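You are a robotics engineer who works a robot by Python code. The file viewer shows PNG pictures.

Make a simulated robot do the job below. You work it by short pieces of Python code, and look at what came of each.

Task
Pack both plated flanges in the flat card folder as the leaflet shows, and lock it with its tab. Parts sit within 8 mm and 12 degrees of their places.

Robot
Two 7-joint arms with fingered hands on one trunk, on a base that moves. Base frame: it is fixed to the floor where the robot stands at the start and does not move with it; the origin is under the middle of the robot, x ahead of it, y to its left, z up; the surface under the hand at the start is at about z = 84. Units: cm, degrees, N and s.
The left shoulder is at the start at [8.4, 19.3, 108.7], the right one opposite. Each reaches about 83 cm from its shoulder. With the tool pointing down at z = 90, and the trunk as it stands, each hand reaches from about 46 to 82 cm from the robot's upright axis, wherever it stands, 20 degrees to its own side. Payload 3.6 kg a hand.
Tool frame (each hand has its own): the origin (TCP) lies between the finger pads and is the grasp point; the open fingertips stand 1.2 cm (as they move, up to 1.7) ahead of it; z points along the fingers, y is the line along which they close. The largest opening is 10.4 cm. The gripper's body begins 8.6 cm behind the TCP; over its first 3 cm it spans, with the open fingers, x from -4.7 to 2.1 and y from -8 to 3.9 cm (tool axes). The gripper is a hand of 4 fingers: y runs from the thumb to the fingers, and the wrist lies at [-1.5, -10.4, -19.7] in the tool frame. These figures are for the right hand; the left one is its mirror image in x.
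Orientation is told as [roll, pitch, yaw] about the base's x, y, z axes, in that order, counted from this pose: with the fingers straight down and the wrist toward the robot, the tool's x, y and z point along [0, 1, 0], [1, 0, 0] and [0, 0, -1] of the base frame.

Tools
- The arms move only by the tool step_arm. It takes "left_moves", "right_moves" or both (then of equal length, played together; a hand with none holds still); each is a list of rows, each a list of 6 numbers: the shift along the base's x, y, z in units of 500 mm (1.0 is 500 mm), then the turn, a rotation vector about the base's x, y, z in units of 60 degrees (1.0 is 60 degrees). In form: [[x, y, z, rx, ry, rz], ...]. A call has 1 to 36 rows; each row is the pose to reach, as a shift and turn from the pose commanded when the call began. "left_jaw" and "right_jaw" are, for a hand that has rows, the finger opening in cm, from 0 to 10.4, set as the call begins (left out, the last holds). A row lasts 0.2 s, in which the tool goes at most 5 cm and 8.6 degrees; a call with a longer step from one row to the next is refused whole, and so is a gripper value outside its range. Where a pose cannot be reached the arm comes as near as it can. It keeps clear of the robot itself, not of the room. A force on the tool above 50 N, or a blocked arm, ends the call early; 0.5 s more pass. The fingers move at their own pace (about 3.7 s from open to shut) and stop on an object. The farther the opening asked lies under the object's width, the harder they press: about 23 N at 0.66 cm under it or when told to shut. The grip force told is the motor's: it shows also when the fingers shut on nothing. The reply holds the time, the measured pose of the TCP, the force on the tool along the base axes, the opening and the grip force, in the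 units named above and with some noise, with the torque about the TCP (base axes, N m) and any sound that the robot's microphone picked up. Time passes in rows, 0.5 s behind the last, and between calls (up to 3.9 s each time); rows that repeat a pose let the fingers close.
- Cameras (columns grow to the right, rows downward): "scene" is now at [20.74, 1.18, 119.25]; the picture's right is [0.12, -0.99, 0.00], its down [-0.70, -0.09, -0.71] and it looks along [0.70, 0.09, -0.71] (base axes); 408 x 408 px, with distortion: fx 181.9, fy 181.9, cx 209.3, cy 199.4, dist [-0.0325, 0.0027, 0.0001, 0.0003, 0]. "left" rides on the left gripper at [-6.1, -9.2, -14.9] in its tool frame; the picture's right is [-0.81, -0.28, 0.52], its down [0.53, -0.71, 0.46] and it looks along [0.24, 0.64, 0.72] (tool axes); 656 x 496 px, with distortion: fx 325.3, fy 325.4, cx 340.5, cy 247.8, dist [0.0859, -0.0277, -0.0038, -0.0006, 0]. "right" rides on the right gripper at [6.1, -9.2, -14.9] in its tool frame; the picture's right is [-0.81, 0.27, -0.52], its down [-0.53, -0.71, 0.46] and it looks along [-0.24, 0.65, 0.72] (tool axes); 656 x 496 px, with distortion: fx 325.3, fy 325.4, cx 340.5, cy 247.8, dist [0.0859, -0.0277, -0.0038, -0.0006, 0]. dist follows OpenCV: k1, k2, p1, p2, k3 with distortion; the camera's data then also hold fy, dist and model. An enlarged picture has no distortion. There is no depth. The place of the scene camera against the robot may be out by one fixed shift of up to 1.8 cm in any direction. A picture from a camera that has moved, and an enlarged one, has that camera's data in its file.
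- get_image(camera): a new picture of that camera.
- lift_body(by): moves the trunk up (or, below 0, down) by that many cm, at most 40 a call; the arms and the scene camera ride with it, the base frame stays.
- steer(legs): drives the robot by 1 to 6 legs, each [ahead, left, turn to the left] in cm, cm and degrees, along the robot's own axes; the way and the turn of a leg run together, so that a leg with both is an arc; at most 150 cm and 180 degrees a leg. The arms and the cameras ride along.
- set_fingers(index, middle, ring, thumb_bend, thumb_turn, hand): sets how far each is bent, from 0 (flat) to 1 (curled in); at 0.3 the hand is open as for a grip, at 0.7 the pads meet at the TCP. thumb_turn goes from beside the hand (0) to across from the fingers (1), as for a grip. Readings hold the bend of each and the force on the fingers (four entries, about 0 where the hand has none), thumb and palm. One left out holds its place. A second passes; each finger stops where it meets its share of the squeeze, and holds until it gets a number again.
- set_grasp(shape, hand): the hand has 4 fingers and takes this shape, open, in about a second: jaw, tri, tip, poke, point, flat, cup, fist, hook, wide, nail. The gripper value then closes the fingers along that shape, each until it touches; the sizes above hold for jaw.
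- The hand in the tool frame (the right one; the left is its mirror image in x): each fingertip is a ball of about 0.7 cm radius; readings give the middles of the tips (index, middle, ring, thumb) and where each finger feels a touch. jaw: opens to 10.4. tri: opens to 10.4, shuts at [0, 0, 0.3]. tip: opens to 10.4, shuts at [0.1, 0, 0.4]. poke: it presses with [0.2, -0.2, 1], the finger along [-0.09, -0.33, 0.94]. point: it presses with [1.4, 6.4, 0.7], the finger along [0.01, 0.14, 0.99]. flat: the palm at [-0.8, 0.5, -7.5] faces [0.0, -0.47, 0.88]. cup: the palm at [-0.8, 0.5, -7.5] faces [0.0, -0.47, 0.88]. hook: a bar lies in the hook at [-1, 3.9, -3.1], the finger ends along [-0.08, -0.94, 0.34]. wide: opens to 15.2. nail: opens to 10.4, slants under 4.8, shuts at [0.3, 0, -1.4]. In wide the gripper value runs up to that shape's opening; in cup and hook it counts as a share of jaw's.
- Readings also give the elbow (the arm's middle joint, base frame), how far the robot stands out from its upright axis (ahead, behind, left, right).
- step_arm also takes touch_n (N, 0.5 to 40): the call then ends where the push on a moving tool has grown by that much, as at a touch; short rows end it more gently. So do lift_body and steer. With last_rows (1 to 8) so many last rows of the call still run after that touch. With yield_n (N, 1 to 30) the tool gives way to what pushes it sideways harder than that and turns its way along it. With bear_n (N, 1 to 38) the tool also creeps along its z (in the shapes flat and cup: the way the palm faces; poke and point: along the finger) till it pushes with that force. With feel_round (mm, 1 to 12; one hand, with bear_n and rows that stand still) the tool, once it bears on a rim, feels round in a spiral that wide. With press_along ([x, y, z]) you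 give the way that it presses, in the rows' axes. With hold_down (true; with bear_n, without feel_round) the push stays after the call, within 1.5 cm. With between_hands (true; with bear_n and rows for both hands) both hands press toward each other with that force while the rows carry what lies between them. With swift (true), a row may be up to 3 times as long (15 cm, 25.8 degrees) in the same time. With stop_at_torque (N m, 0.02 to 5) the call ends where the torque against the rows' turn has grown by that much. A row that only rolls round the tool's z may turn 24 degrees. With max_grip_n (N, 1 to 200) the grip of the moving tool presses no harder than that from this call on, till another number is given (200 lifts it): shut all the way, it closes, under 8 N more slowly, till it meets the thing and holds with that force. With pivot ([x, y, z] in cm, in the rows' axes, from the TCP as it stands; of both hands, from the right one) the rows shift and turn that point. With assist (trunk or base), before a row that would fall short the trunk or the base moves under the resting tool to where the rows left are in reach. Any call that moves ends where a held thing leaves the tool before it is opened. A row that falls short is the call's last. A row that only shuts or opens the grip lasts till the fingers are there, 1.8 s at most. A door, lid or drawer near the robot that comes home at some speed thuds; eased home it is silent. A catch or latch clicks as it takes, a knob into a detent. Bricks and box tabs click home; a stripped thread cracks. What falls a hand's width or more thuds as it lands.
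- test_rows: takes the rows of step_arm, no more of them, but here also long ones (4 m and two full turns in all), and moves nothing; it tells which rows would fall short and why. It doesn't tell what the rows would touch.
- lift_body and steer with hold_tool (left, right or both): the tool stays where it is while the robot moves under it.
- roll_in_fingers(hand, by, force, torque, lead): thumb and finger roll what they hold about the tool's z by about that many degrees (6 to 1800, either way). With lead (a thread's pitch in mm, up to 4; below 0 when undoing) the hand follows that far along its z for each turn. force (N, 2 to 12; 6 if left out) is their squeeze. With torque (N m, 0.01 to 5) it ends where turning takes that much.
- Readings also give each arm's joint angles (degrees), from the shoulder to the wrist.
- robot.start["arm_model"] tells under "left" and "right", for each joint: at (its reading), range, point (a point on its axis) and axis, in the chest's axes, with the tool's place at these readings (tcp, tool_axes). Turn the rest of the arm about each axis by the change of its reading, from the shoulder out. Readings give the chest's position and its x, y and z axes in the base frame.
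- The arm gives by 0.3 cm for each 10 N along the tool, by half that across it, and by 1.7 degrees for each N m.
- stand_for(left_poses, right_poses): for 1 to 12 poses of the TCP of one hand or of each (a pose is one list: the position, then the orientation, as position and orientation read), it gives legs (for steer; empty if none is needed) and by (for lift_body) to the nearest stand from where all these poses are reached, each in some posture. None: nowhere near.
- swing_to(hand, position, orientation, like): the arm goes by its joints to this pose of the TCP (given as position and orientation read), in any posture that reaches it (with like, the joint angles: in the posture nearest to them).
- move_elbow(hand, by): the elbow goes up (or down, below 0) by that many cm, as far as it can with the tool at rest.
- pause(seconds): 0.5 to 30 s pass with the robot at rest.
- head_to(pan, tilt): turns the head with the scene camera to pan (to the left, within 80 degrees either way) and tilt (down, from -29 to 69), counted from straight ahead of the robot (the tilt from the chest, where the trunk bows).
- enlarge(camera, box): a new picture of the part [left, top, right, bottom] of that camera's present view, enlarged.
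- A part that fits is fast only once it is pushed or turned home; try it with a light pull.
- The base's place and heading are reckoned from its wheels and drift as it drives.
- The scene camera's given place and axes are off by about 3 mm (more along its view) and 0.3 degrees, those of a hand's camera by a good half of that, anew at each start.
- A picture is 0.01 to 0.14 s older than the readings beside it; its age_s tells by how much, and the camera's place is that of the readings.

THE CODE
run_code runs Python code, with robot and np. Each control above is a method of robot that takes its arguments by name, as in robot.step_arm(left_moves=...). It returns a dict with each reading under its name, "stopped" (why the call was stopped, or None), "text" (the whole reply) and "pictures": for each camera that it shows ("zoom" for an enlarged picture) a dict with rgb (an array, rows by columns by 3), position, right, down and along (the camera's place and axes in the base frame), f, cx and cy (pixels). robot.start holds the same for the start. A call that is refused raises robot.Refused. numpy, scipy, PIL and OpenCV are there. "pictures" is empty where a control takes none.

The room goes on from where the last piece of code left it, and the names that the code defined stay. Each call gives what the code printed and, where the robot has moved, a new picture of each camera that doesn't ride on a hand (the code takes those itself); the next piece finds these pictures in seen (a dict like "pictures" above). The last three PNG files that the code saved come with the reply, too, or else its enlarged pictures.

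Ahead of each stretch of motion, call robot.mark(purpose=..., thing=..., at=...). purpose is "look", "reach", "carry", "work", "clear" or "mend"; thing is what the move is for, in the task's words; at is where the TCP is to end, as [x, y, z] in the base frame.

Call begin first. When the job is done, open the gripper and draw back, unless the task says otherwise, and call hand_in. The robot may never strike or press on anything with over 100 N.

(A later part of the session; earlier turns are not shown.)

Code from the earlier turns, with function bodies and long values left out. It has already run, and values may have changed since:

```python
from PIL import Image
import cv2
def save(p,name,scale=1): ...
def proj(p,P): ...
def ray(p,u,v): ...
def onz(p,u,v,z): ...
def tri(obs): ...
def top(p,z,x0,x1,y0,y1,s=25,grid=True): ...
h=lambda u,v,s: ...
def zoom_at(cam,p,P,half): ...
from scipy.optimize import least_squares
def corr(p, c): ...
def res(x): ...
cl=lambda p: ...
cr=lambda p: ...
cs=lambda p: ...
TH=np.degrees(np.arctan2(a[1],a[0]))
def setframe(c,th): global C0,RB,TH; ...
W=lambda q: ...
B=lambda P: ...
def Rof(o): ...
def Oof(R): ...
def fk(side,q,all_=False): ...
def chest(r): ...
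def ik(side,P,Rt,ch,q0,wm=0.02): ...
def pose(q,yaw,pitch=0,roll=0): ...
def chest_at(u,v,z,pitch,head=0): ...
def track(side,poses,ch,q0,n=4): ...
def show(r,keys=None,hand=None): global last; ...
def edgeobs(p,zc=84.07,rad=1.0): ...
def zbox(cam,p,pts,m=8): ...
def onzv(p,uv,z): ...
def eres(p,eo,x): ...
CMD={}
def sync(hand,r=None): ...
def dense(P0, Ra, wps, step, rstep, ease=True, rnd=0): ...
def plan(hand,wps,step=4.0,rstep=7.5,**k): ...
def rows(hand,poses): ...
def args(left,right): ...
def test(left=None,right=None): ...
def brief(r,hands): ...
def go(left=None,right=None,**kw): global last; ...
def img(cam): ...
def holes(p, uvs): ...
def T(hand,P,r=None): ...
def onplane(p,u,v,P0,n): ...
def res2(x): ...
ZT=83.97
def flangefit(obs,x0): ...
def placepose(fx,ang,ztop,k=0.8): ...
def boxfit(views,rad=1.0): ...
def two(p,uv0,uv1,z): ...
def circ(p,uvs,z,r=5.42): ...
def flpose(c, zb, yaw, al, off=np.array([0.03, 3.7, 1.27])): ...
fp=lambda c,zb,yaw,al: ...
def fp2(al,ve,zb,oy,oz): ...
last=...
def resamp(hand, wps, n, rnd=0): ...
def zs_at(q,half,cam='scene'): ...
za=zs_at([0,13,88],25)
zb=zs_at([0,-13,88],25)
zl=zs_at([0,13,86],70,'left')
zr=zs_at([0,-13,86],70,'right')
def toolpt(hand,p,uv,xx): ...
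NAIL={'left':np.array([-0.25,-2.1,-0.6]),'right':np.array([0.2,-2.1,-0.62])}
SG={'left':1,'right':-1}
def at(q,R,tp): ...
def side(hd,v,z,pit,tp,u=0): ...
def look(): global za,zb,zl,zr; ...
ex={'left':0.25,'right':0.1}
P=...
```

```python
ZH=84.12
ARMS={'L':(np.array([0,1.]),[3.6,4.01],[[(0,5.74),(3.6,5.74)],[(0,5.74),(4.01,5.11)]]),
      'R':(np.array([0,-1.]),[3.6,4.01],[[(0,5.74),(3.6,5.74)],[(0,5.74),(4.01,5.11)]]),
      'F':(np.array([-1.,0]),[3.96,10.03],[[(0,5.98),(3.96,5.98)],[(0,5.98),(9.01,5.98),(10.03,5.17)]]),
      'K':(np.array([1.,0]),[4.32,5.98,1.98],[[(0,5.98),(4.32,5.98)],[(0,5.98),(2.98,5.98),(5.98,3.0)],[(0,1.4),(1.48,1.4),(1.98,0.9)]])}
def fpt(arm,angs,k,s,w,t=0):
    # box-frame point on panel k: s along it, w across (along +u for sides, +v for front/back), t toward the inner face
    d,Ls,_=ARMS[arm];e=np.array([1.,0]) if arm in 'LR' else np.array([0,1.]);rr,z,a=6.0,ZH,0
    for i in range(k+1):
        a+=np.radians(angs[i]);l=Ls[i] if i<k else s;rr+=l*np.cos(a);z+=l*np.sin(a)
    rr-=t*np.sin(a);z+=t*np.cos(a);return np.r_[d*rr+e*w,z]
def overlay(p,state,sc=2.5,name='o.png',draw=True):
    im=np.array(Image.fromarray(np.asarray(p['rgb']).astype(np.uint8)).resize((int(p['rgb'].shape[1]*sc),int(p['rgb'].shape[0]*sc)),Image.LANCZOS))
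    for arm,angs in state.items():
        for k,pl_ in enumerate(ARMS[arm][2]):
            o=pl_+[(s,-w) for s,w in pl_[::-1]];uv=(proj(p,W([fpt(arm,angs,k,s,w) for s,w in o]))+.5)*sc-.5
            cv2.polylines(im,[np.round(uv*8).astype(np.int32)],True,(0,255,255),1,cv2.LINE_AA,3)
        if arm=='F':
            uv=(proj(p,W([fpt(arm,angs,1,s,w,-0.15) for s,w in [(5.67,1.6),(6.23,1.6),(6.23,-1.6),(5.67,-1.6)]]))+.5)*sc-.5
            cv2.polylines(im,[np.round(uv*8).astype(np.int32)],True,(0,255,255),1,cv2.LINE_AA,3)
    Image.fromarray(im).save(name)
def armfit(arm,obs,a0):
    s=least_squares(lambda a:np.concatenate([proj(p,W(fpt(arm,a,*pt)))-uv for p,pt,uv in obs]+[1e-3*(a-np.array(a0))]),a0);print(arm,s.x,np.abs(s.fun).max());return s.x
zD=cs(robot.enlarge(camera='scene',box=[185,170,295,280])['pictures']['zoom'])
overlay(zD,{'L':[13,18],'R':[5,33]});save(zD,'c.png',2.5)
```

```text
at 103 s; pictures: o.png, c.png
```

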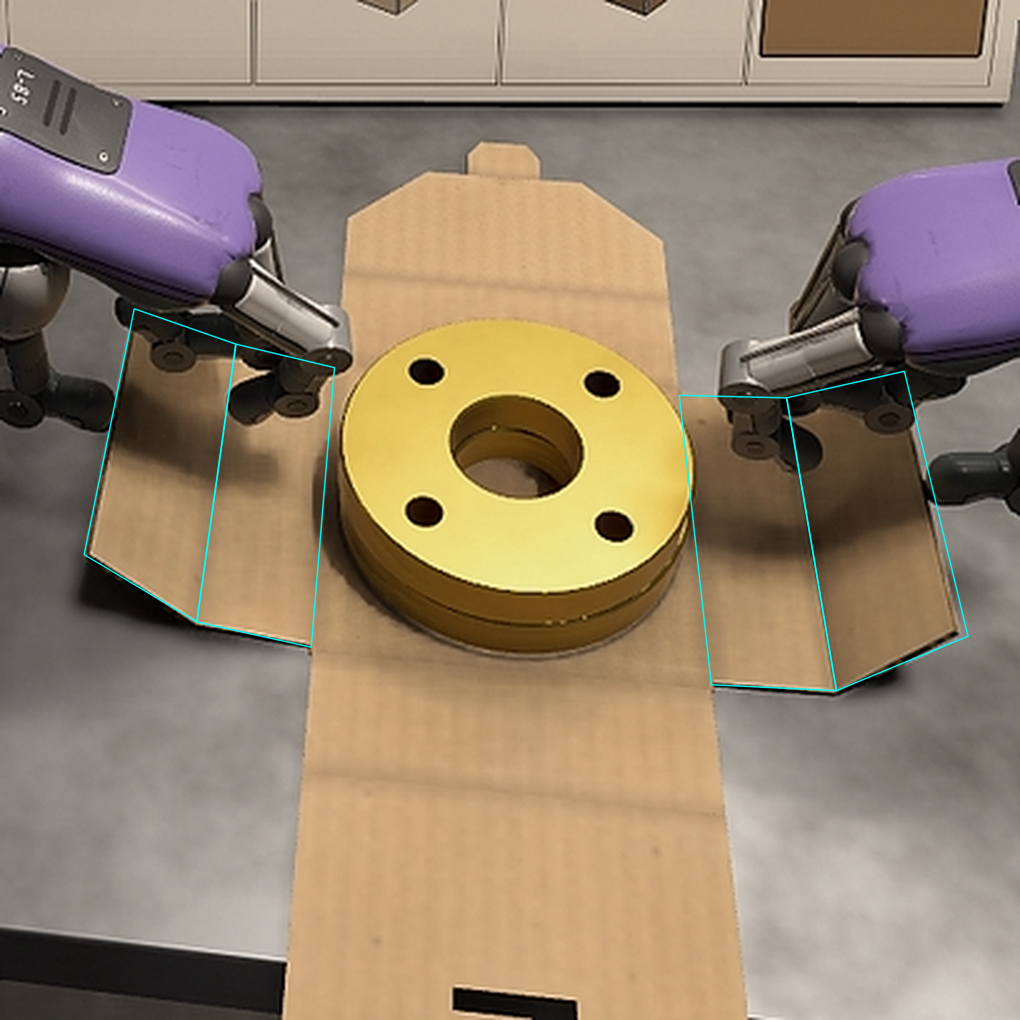

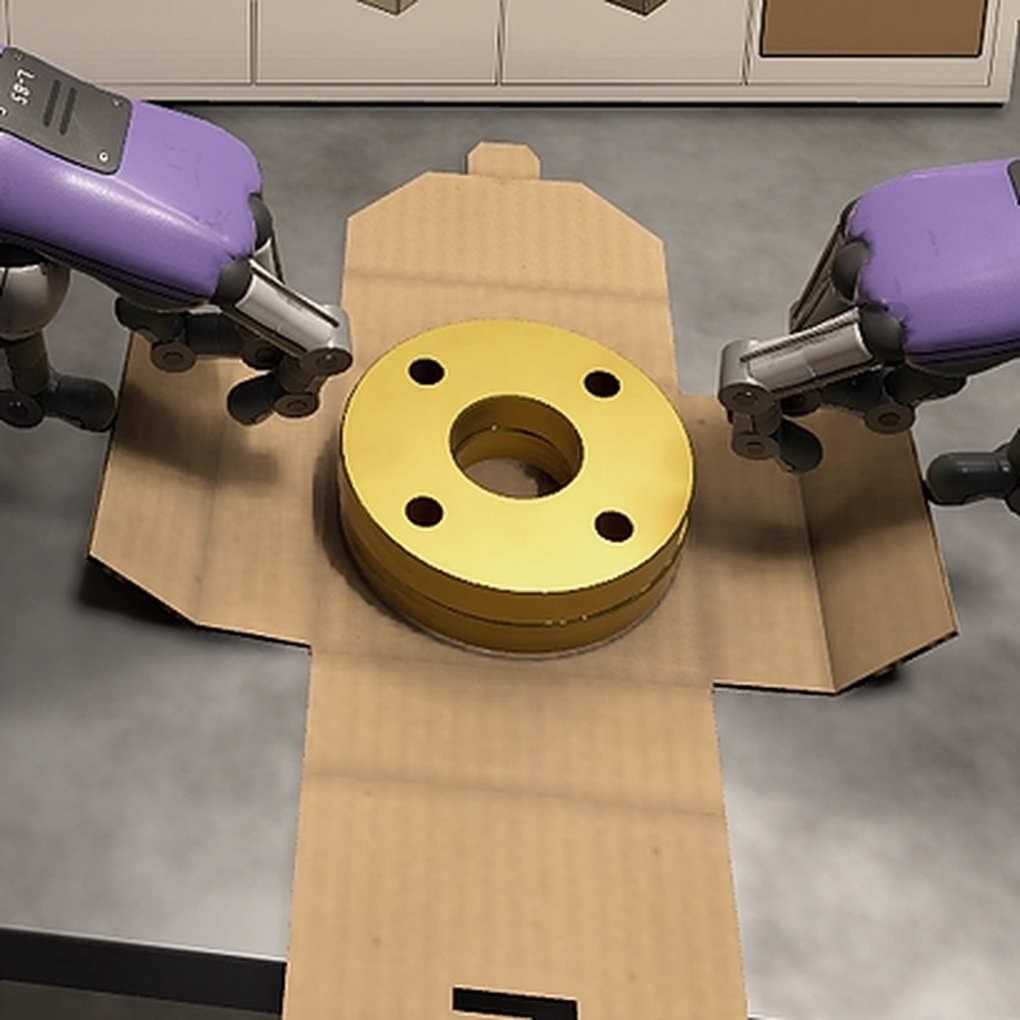

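```python
NOT={'left':np.array([-0.25,-2.02,-0.78]),'right':np.array([0.2,-2.02,-0.78])}
def polar(hd,tp,cmd=True):
    P,R=CMD[hd] if cmd else (np.array(last[hd+'_position']),Rof(last[hd+'_orientation']))
    q=B(P+R@tp[hd]);v=abs(q[1])-6;z=q[2]-ZH;return round(np.degrees(np.arctan2(z,v)),1),round(np.hypot(v,z),2),q
print([polar(hd,NOT) for hd in SG])
def sp(hd,a,rr,pit,tp): return side(hd,6+rr*np.cos(np.radians(a)),ZH+rr*np.sin(np.radians(a)),pit,tp)
P={hd:[sp(hd,a,rr,pit,NOT) for a,rr,pit in [(26,7.08,-12),(31,7.03,-15.5),(37,6.96,-19.5),(43,6.86,-23.5),(49,6.74,-27.5),(55,6.58,-31.5),(60,6.42,-35)]] for hd in SG}
test(P['left'],P['right'])
r=go(P['left'],P['right'])
look()
zD=cs(robot.enlarge(camera='scene',box=[185,160,295,270])['pictures']['zoom']);save(zD,'c.png',2.5)
```

```text
[(np.float64(24.7), np.float64(7.0), array([-0.  , 12.36, 87.05])), (np.float64(23.6), np.float64(7.1), array([ -0.  , -12.5 ,  86.97]))]
every row is in reach
left fingertips at the last pose, as now bent (base frame): [[68.9, -4.8, 92.6], [69.3, -0.4, 93.6], [70.8, 0.6, 94.2], [68.2, -0.6, 89.7]]
right fingertips at the last pose, as now bent (base frame): [[70.6, -16.5, 92.7], [72.4, -20.5, 93.7], [74.1, -21.0, 94.2], [71.3, -20.4, 90.0]]
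  > left joints allow a turn about the tool's z of: [110.0, -40.0]
  > right joints allow a turn about the tool's z of: [50.0, -100.0]
t 105.2 left B [ 0.5   7.26 90.  ] o [-0.1, -35.2, -80.7] F(uvz) [-0.46  0.28  0.3 ] T [-0.02, 0.02, -0.03] w 3.42 g 0.1 ff [0.0, 0.0, 0.1, 0.0, 0.0, 0.1]
    tips [[-0.2, 2.43, -1.45], [0.94, -0.48, -4.63], [2.55, -0.74, -5.62], [-0.27, -2.48, -1.55]] bend [0.67, 0.93, 0.95, 0.48, 1.0] q [71.6, 35.2, -47.3, 77.7, 121.1, -63.7, -77.4]
     left joints allow a turn about the tool's z of [110.0, -40.0]
t 105.2 right B [ 0.25 -7.14 90.09] o [-0.2, -34.8, 99.2] F(uvz) [-0.67 -0.4   0.1 ] T [-0.02, -0.01, 0.01] w 3.48 g 0.0 ff [0.1, 0.0, 0.1, 0.0, 0.0, 0.1]
    tips [[0.19, 2.47, -1.42], [-0.81, -0.43, -4.74], [-2.55, -0.75, -5.47], [0.28, -2.56, -1.51]] bend [0.67, 0.93, 0.95, 0.48, 1.0] q [75.2, 40.9, -51.5, 71.9, 130.3, -70.4, -85.9]
     right joints allow a turn about the tool's z of [50.0, -100.0]
at 105 s; pictures: scene, s.png, lr.png, c.png
```

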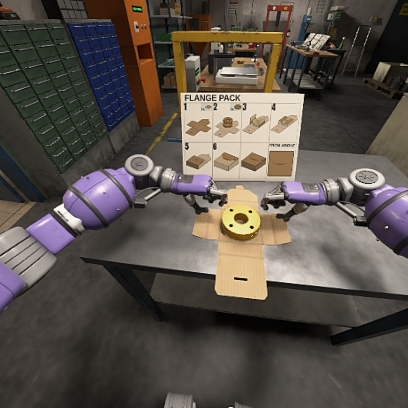

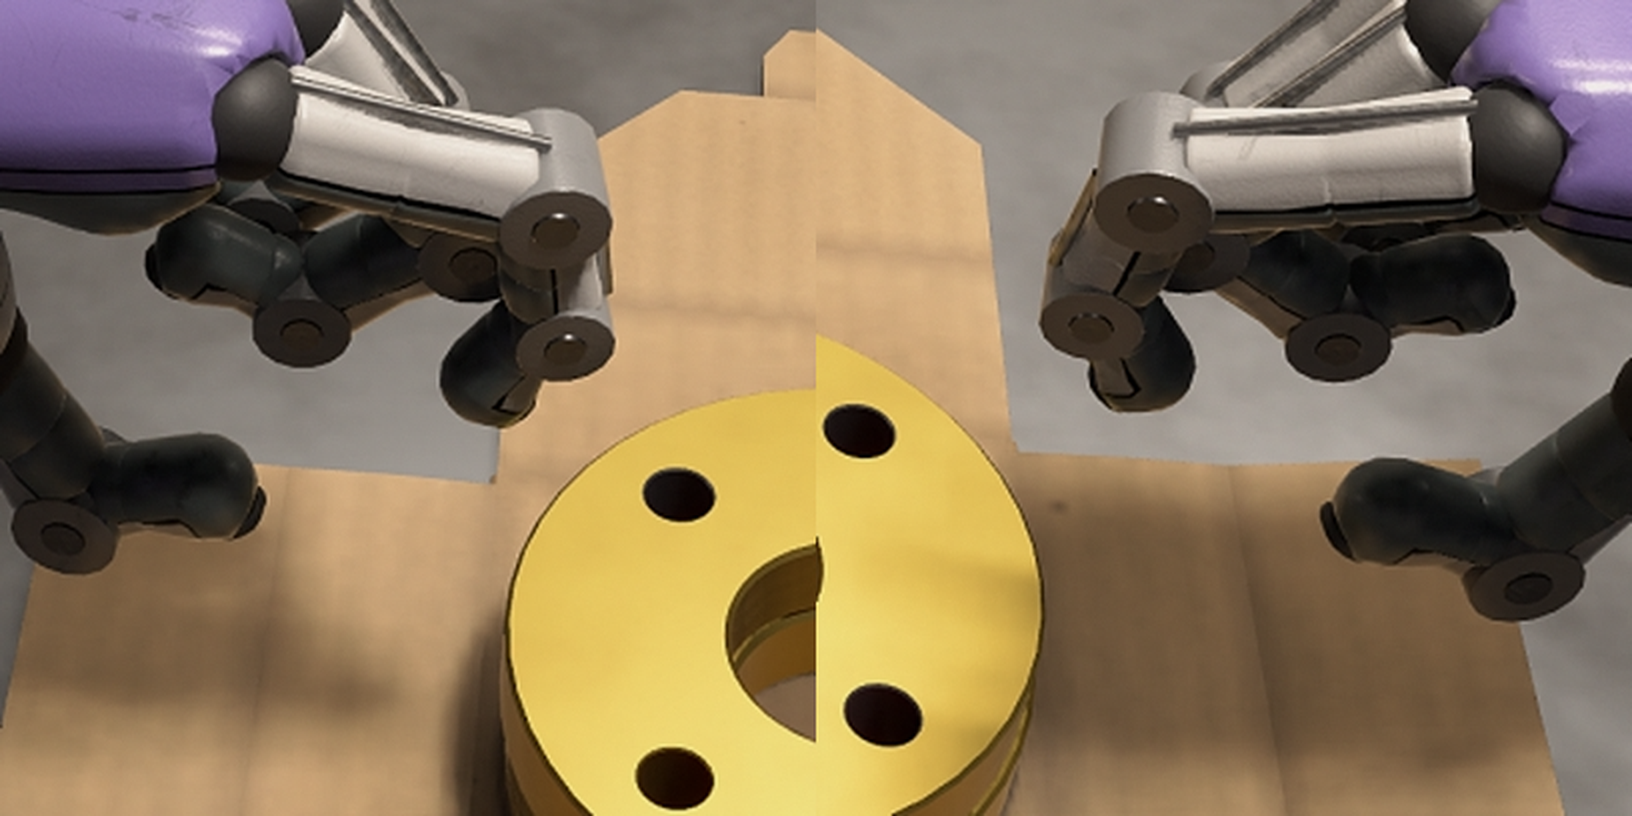

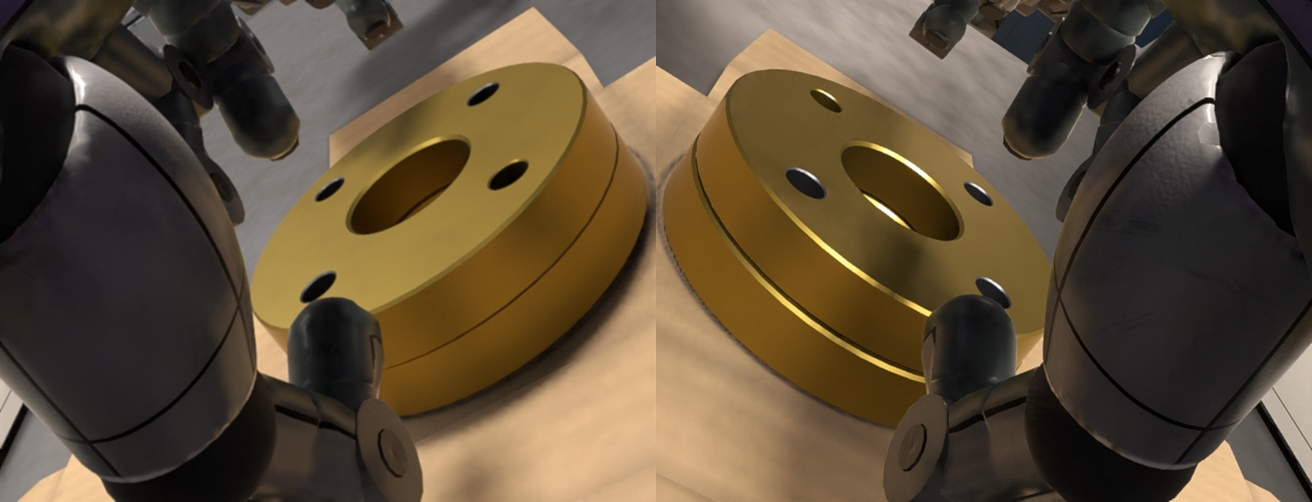

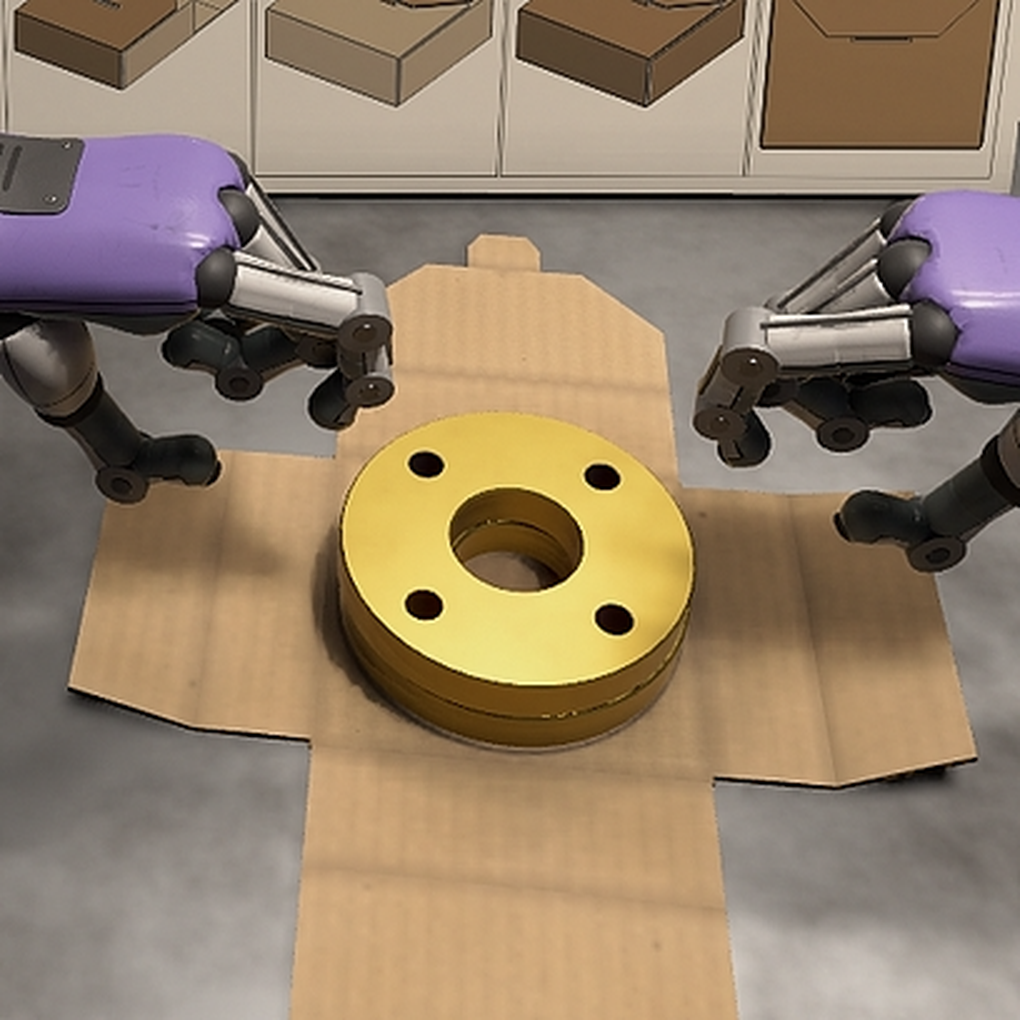

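```python
z1_=zs_at([-5.3,11,84.6],15);z2_=zs_at([-5.3,-11,84.6],15)
Image.fromarray(np.clip(np.hstack([z1_['rgb'],z2_['rgb']]).astype(float)**0.7*6,0,255).astype(np.uint8)).resize((1632,816),Image.LANCZOS).save('s.png')
pl=img('left');pr=img('right');save(pl,'l.png',1.5);save(pr,'r.png',1.5)
```

```text
at 105 s; pictures: s.png, l.png, r.png
```

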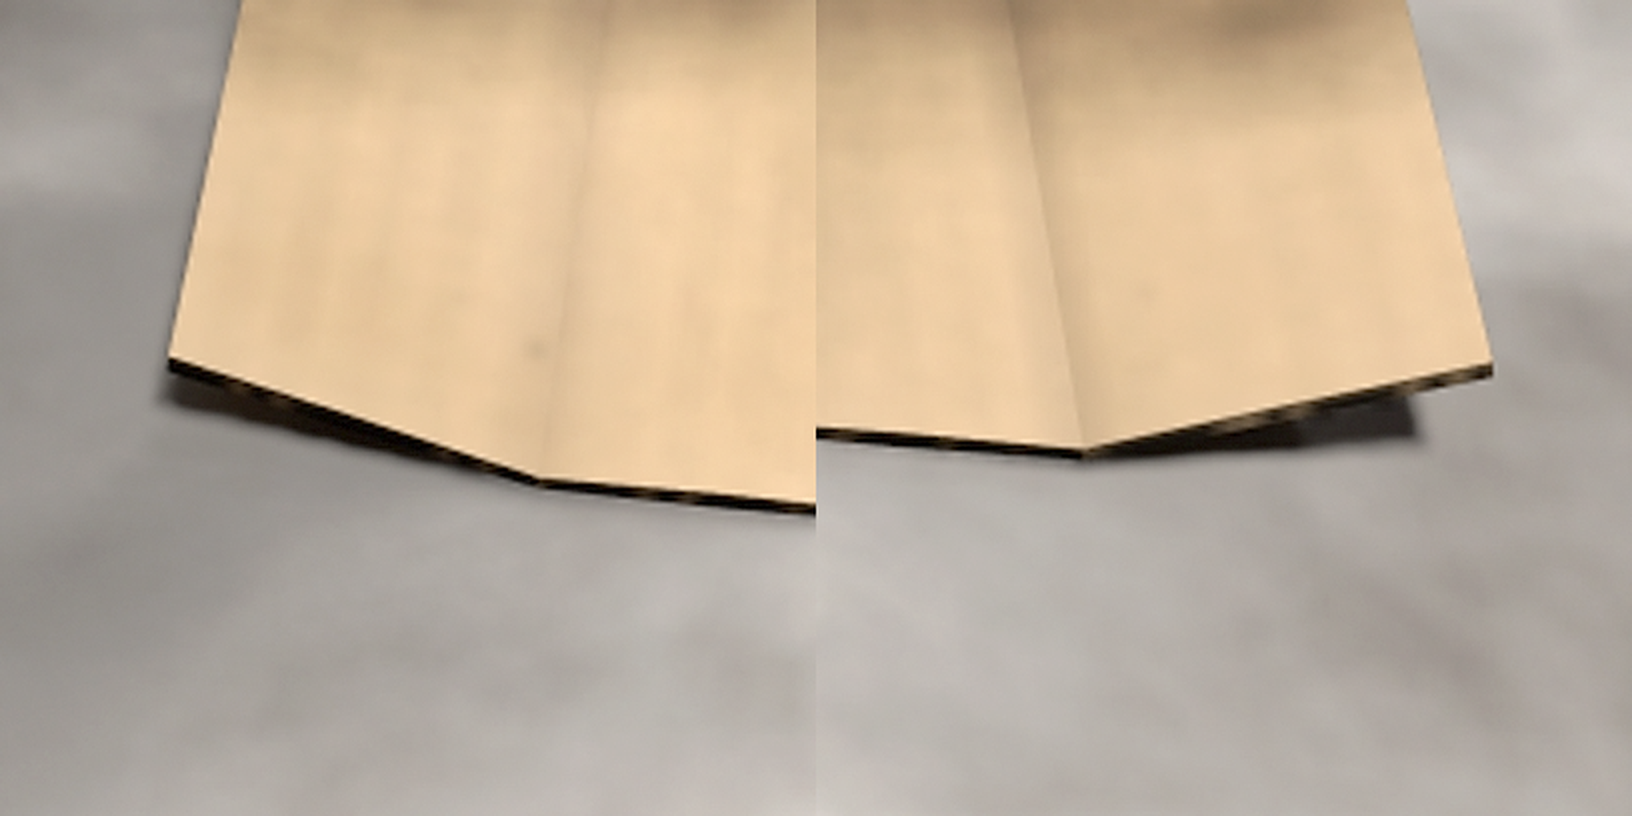

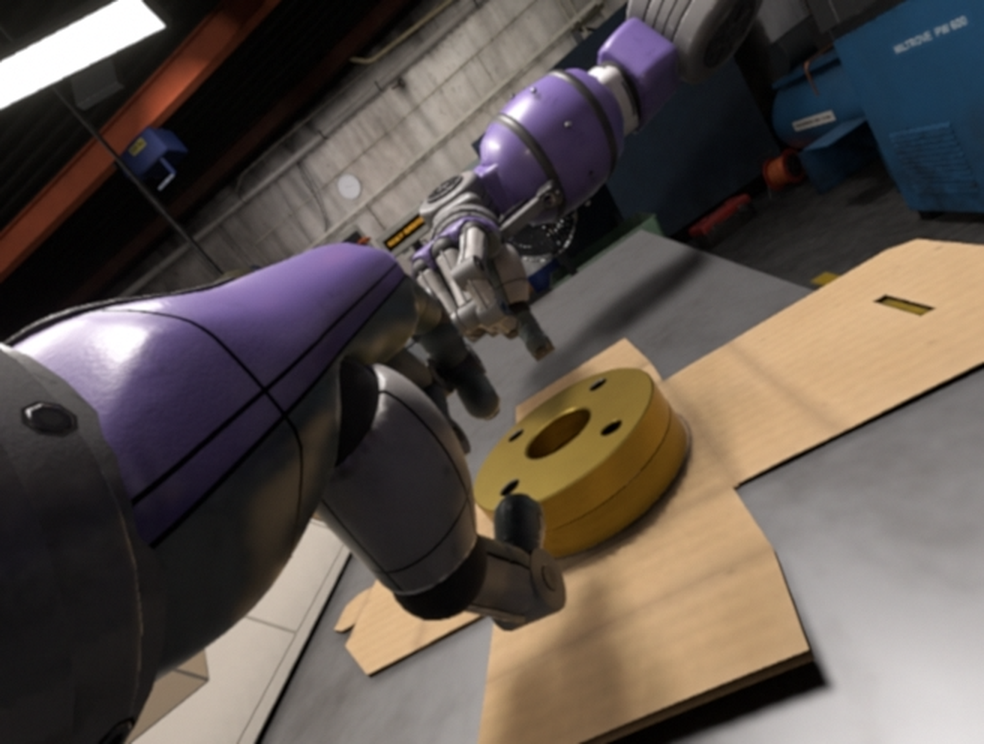

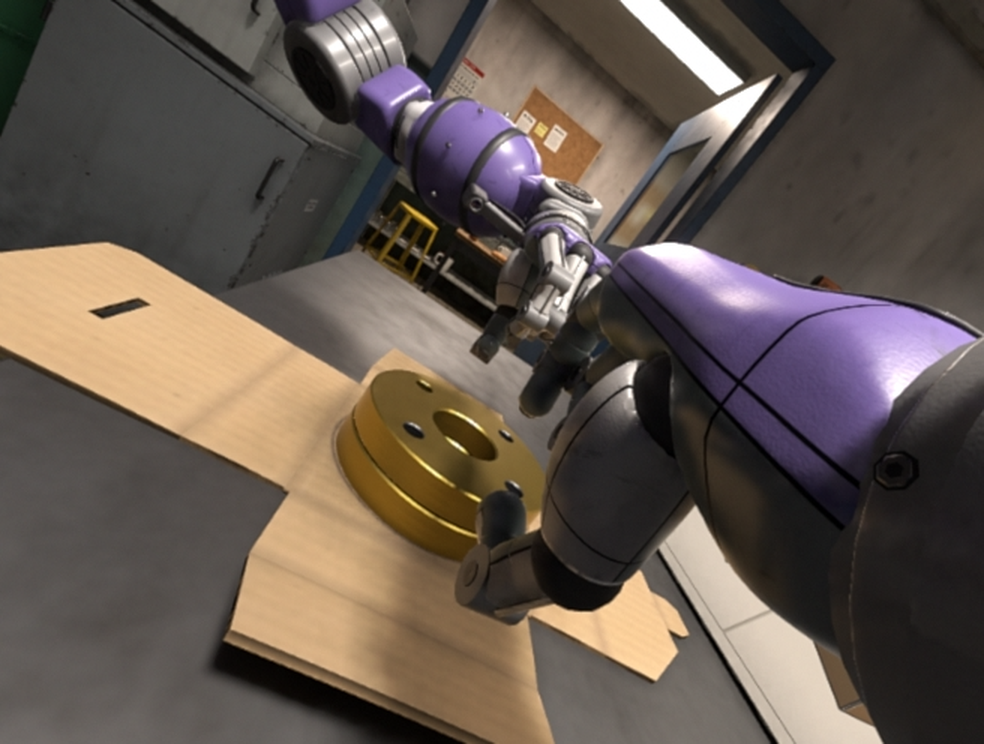

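```python
X,e=tri([(cs(z1_),*h(168,357,2)),(cl(pl),*h(810,651,1.5)),(cr(pr),*h(394,349,1.5))]);print(B(X),e)
X,e=tri([(cs(z2_),*h(1493-816,362,2)),(cl(pl),*h(626,338,1.5)),(cr(pr),*h(231,627,1.5))]);print(B(X),e)
armfit('L',[(cs(z1_),(1,4.01,-5.11,.15),h(168,357,2)),(cs(z1_),(0,3.6,-5.74,.15),h(541,479,2))],[0,8])
armfit('R',[(cs(z2_),(1,4.01,-5.11,.15),h(1493-816,362,2)),(cs(z2_),(0,3.6,-5.74,.15),h(1085-816,448,2))],[0,8])
```

```text
[-5.13 13.48 84.8 ] [0.06, 0.07, 0.1]
[ -5.2  -13.39  85.64] [0.02, 0.07, 0.09]
L [-1.6  11.18] 2.843327405726427
R [ 1.25 15.99] 2.4213619916616835
at 105 s; pictures: none, as the robot has not moved
```

```python
robot.mark(purpose='mend',thing='side walls of the folder',at=W([0,12.7,83.8]).tolist())
BALL={'left':np.array([-0.25,-2.08,-1.47]),'right':np.array([0.22,-2.08,-1.5])}
P={hd:resamp(hd,[side(hd,14.2,88.2,-18,BALL),side(hd,15.3,86.4,-11,BALL),side(hd,15.0,85.1,-8,BALL),side(hd,14.75,84.82,-8,BALL)],9,rnd=0.5) for hd in SG}
r=go(P['left'],P['right'],left_jaw=2.5,right_jaw=2.5)
for hd in SG:
    BALL[hd]=np.array(r[hd+'_fingertips'][3]);print(polar(hd,BALL,False))
look()
```

```text
> left joints allow a turn about the tool's z of: [120.0, -210.0]
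  > right joints allow a turn about the tool's z of: [220.0, -110.0]
t 107.5 left B [ 0.27 12.58 83.53] o [-0.2, -8.0, -80.9] F(uvz) [ 0.   -0.61  1.3 ] T [-0.02, -0.01, 0.03] w 2.51 g 0.1 ff [0.7, 0.0, 0.1, 0.1, 0.4, 0.0]
    tips [[-0.28, 1.91, -1.38], [0.94, -0.48, -4.63], [2.56, -0.76, -5.46], [-0.12, -2.07, -1.41]] bend [0.72, 0.93, 0.95, 0.5, 1.0] q [78.8, 38.1, -59.1, 79.9, 100.1, -65.9, -64.1]
     left_touch [[-0.61, 1.42, -0.75], None, None, [0.15, -2.28, -0.77]]
     left joints allow a turn about the tool's z of [120.0, -210.0]
t 107.5 right B [  0.31 -12.48  83.54] o [0.0, -8.0, 99.0] F(uvz) [-0.21 -0.68  3.  ] T [0.01, 0.04, 0.01] w 2.48 g 0.1 ff [1.8, 0.1, 0.0, 0.0, 0.9, 0.0]
    tips [[0.19, 2.01, -1.41], [-0.81, -0.43, -4.74], [-2.55, -0.75, -5.47], [0.2, -1.96, -1.49]] bend [0.71, 0.93, 0.95, 0.5, 1.0] q [81.4, 43.2, -61.7, 74.6, 108.5, -69.3, -75.0]
     right_touch [[0.63, 1.63, -0.76], None, None, [-0.12, -2.19, -0.71]]
     right joints allow a turn about the tool's z of [220.0, -110.0]
(np.float64(3.4), np.float64(8.84), array([ 0.16, 14.83, 84.64]))
(np.float64(4.1), np.float64(8.65), array([  0.11, -14.62,  84.74]))
at 107 s; pictures: scene, s.png, lr.png
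```

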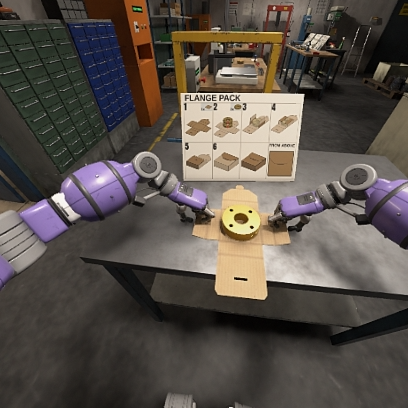

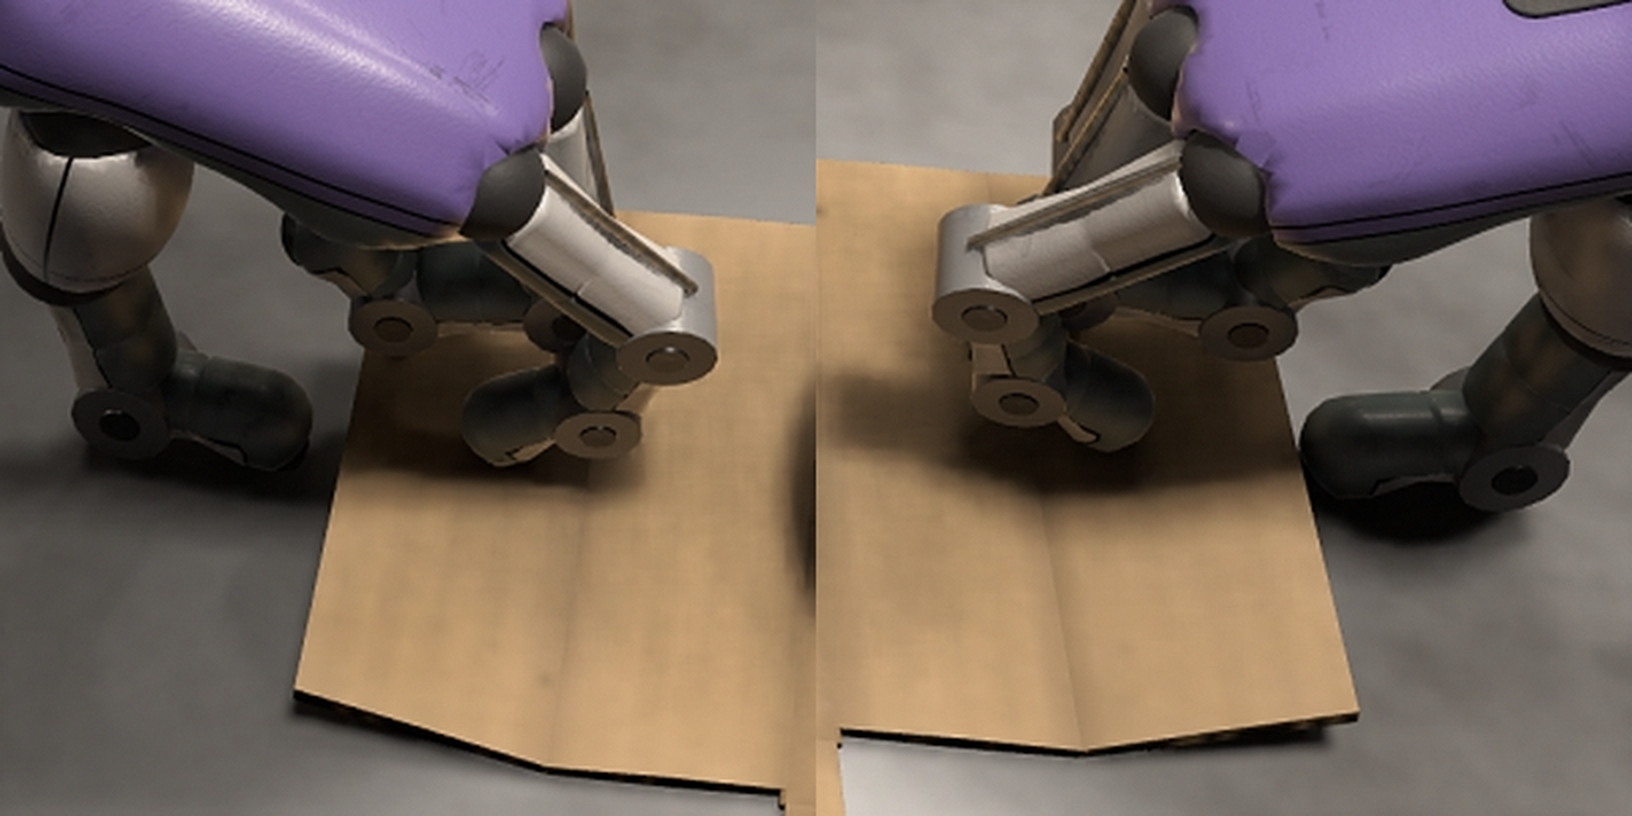

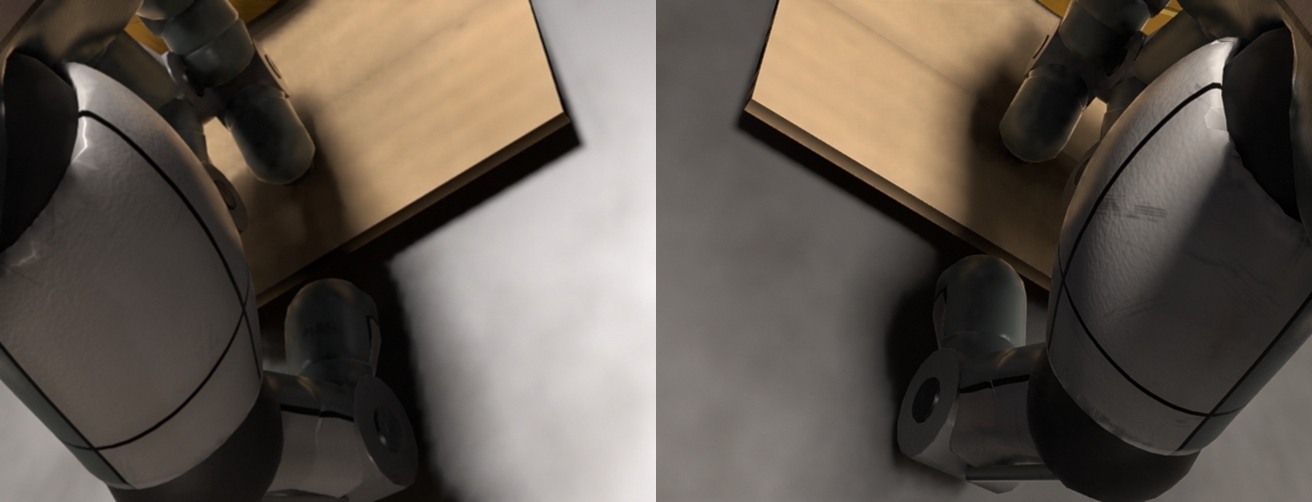

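```python
robot.mark(purpose='work',thing='side walls of the folder',at=W([0,4,89.7]).tolist())
BALL={'left':np.array([-0.2,-2.08,-1.47]),'right':np.array([0.2,-2.05,-1.5])}
wl=[(14.45,84.84,-10),(14.1,84.84,-12),(13.88,84.88,-14),(13.78,85.25,-17),(13.58,85.8,-21),(13.25,86.4,-25),(12.85,86.95,-28)]
wr=[(14.45,84.84,-10),(14.05,84.84,-12),(13.65,84.88,-14),(13.35,85.15,-17),(13.0,85.6,-21),(12.6,86.1,-25),(12.2,86.6,-28)]
P={'left':[side('left',*w,BALL) for w in wl],'right':[side('right',*w,BALL) for w in wr]}
r=go(P['left'],P['right'])
look()
zD=cs(robot.enlarge(camera='scene',box=[185,160,295,270])['pictures']['zoom']);save(zD,'c.png',2.5)
```

```text
> left joints allow a turn about the tool's z of: [110.0, -40.0]
  > right joints allow a turn about the tool's z of: [50.0, -100.0]
t 109.3 left B [ 0.17 10.78 86.51] o [0.0, -27.5, -80.7] F(uvz) [0.43 6.51 2.7 ] T [0.0, 0.03, -0.01] w 2.63 g 0.1 ff [0.1, 0.0, 0.1, 0.0, 7.4, 0.0]
    tips [[-0.23, 2.02, -1.33], [0.94, -0.48, -4.63], [2.56, -0.76, -5.46], [-0.23, -2.2, -1.51]] bend [0.71, 0.93, 0.95, 0.5, 1.0] q [71.7, 37.8, -49.6, 76.3, 117.1, -65.2, -78.1]
     left_touch [None, None, None, [-0.23, -1.75, -1.04]]
     left joints allow a turn about the tool's z of [110.0, -40.0]
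t 109.3 right B [ 0.06 -9.71 86.09] o [0.0, -28.1, 99.0] F(uvz) [ 0.06 -1.53 -0.7 ] T [0.05, 0.02, -0.02] w 2.46 g 0.0 ff [0.0, 0.0, 0.1, 0.1, 1.8, 0.0]
    tips [[0.18, 2.07, -1.37], [-0.81, -0.43, -4.74], [-2.55, -0.75, -5.47], [0.22, -2.07, -1.49]] bend [0.71, 0.93, 0.95, 0.5, 1.0] q [75.1, 41.3, -53.5, 68.6, 125.5, -71.4, -87.7]
     right_touch [None, None, None, [0.21, -1.53, -1.67]]
     right joints allow a turn about the tool's z of [50.0, -100.0]
at 110 s; pictures: scene, s.png, lr.png, c.png
```

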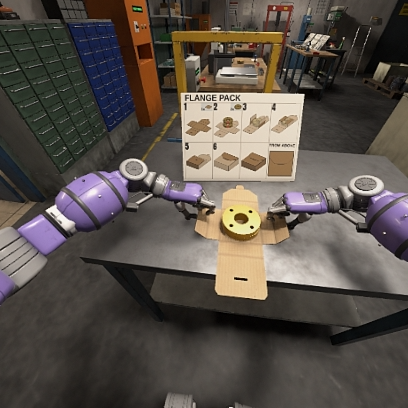

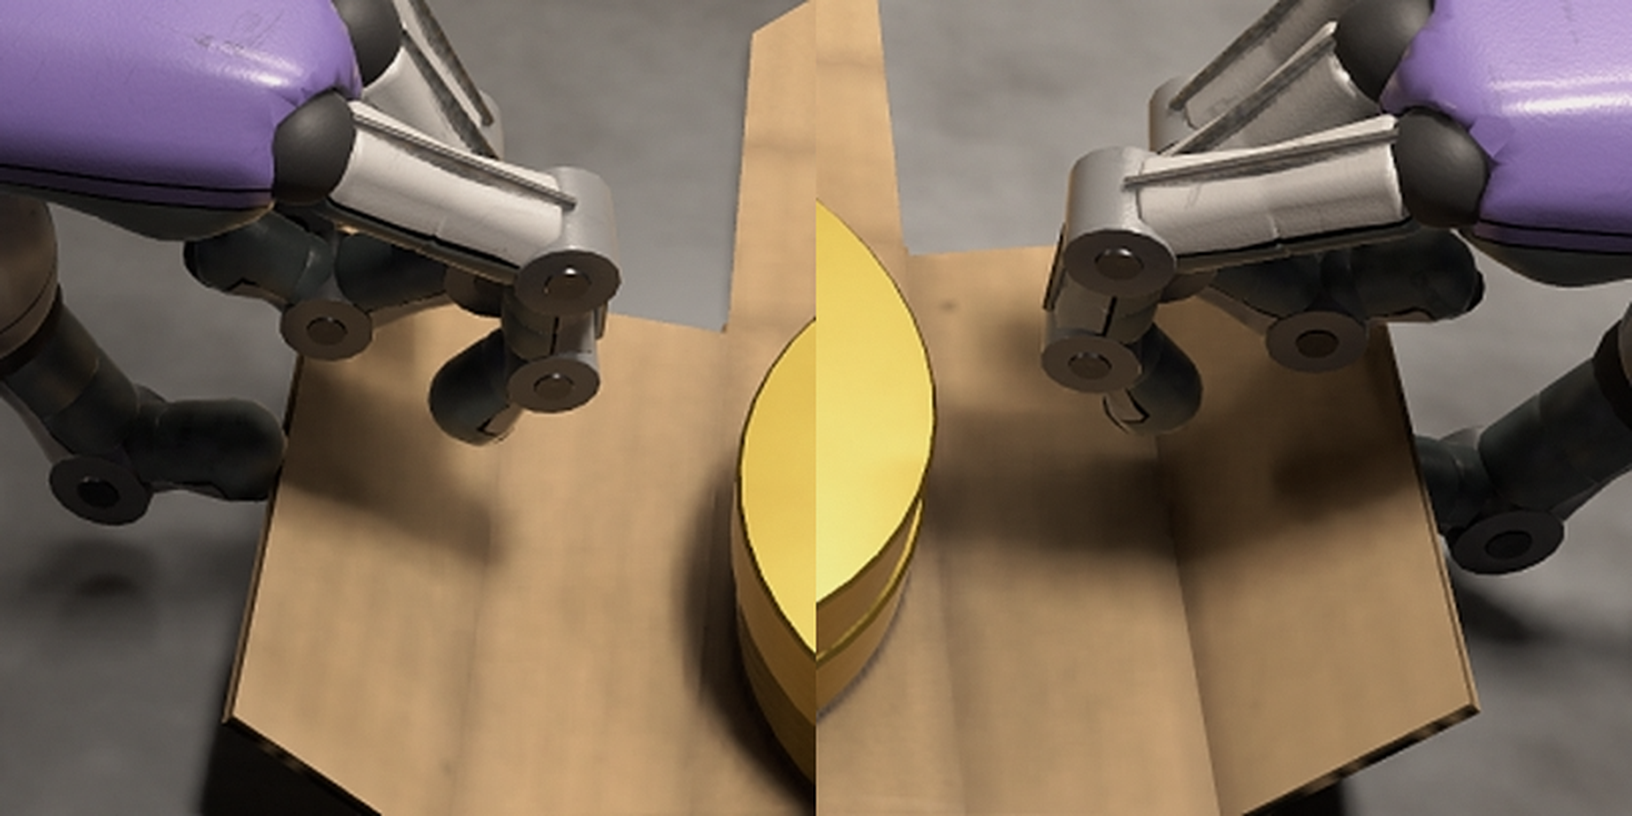

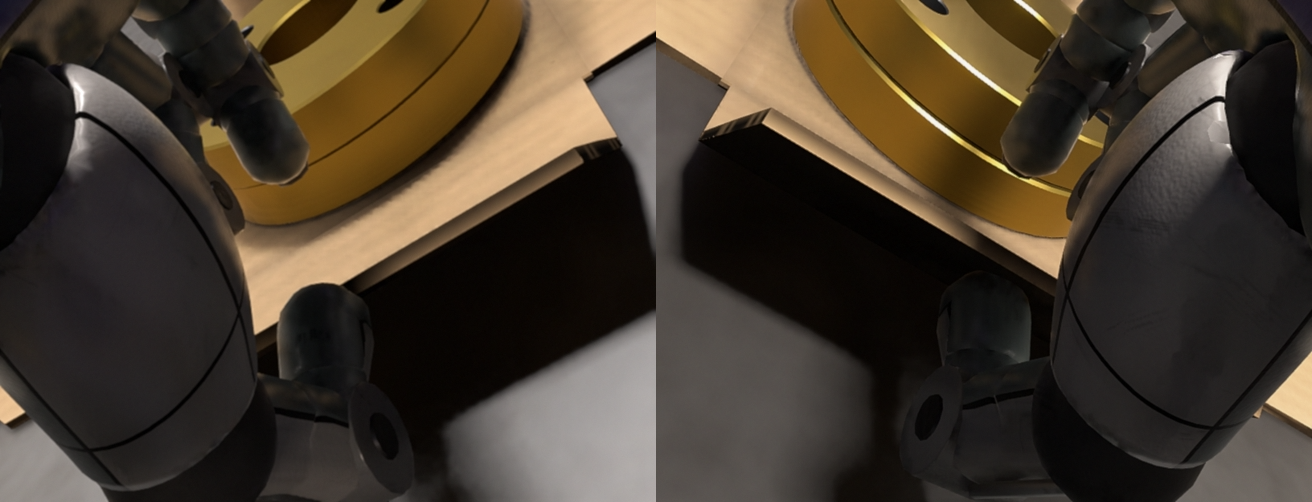

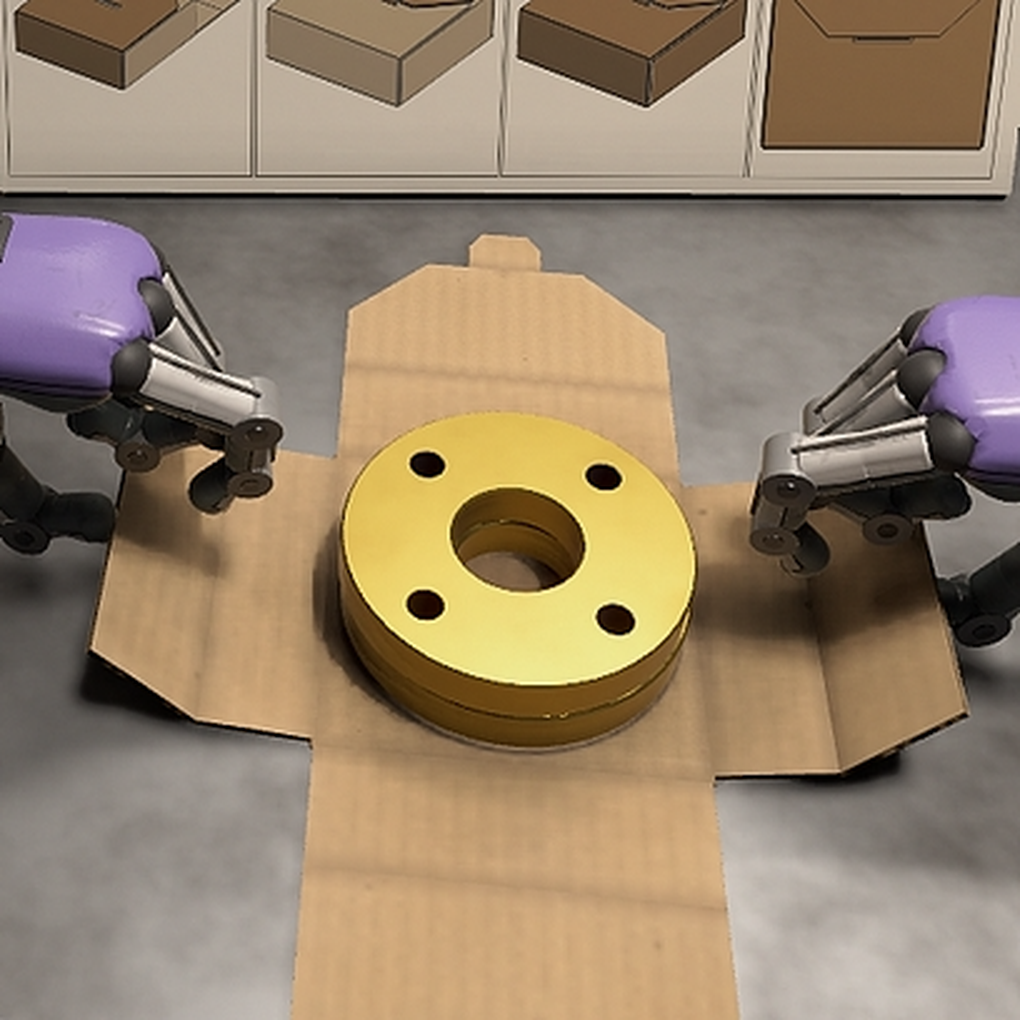

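```python
an=[27,34,42,50,58,66,74,81,85];rl=[7.3,7.12,6.88,6.58,6.28,6.0,5.8,5.65,5.6];rr_=[6.55,6.4,6.25,6.1,5.95,5.8,5.7,5.62,5.6];pt=[-29,-30,-31,-32.5,-34,-35.5,-37,-38,-38]
P={'left':[sp('left',a,b,c,BALL) for a,b,c in zip(an,rl,pt)],'right':[sp('right',a,b,c,BALL) for a,b,c in zip(an,rr_,pt)]}
t=robot.test_rows(**args(P['left'],P['right']))['text'];print(t)
if t.startswith('every row'):
    r=go(P['left'],P['right'])
    look()
    zD=cs(robot.enlarge(camera='scene',box=[195,165,285,255])['pictures']['zoom']);save(zD,'c.png',2.5)
```

```text
every row is in reach
left fingertips at the last pose, as now bent (base frame): [[69.3, -7.5, 91.9], [69.7, -3.4, 93.1], [71.2, -2.4, 93.5], [68.7, -4.1, 89.6]]
right fingertips at the last pose, as now bent (base frame): [[70.2, -13.8, 91.9], [71.9, -17.6, 93.1], [73.6, -18.0, 93.6], [70.7, -17.1, 89.6]]
  > left joints allow a turn about the tool's z of: [110.0, -40.0]
  > right joints allow a turn about the tool's z of: [50.0, -100.0]
t 111.7 left B [ 0.37  4.03 89.68] o [-0.3, -37.8, -80.8] F(uvz) [-0.31  1.87  1.6 ] T [0.06, -0.01, 0.01] w 2.44 g 0.0 ff [0.1, 0.0, 0.0, 0.1, 2.0, 0.0]
    tips [[-0.23, 2.02, -1.33], [0.94, -0.48, -4.63], [2.56, -0.76, -5.46], [-0.15, -1.96, -1.44]] bend [0.71, 0.93, 0.95, 0.5, 1.0] q [70.7, 31.5, -47.9, 76.8, 121.3, -61.2, -78.6]
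     left_touch [None, None, None, [0.09, -1.43, -0.85]]
     left joints allow a turn about the tool's z of [110.0, -40.0]
t 111.7 right B [ 0.11 -3.97 89.67] o [0.0, -38.1, 99.2] F(uvz) [ 1.29 -0.81  1.1 ] T [0.01, -0.01, 0.01] w 2.45 g 0.1 ff [0.0, 0.1, 0.0, 0.0, 1.3, 0.0]
    tips [[0.18, 2.07, -1.37], [-0.81, -0.43, -4.74], [-2.55, -0.75, -5.47], [0.23, -1.98, -1.46]] bend [0.71, 0.93, 0.95, 0.5, 1.0] q [72.8, 37.2, -49.4, 71.9, 129.7, -68.6, -86.0]
     right_touch [None, None, None, [-0.2, -1.46, -0.82]]
     right joints allow a turn about the tool's z of [50.0, -100.0]
at 112 s; pictures: scene, s.png, lr.png, c.png
```

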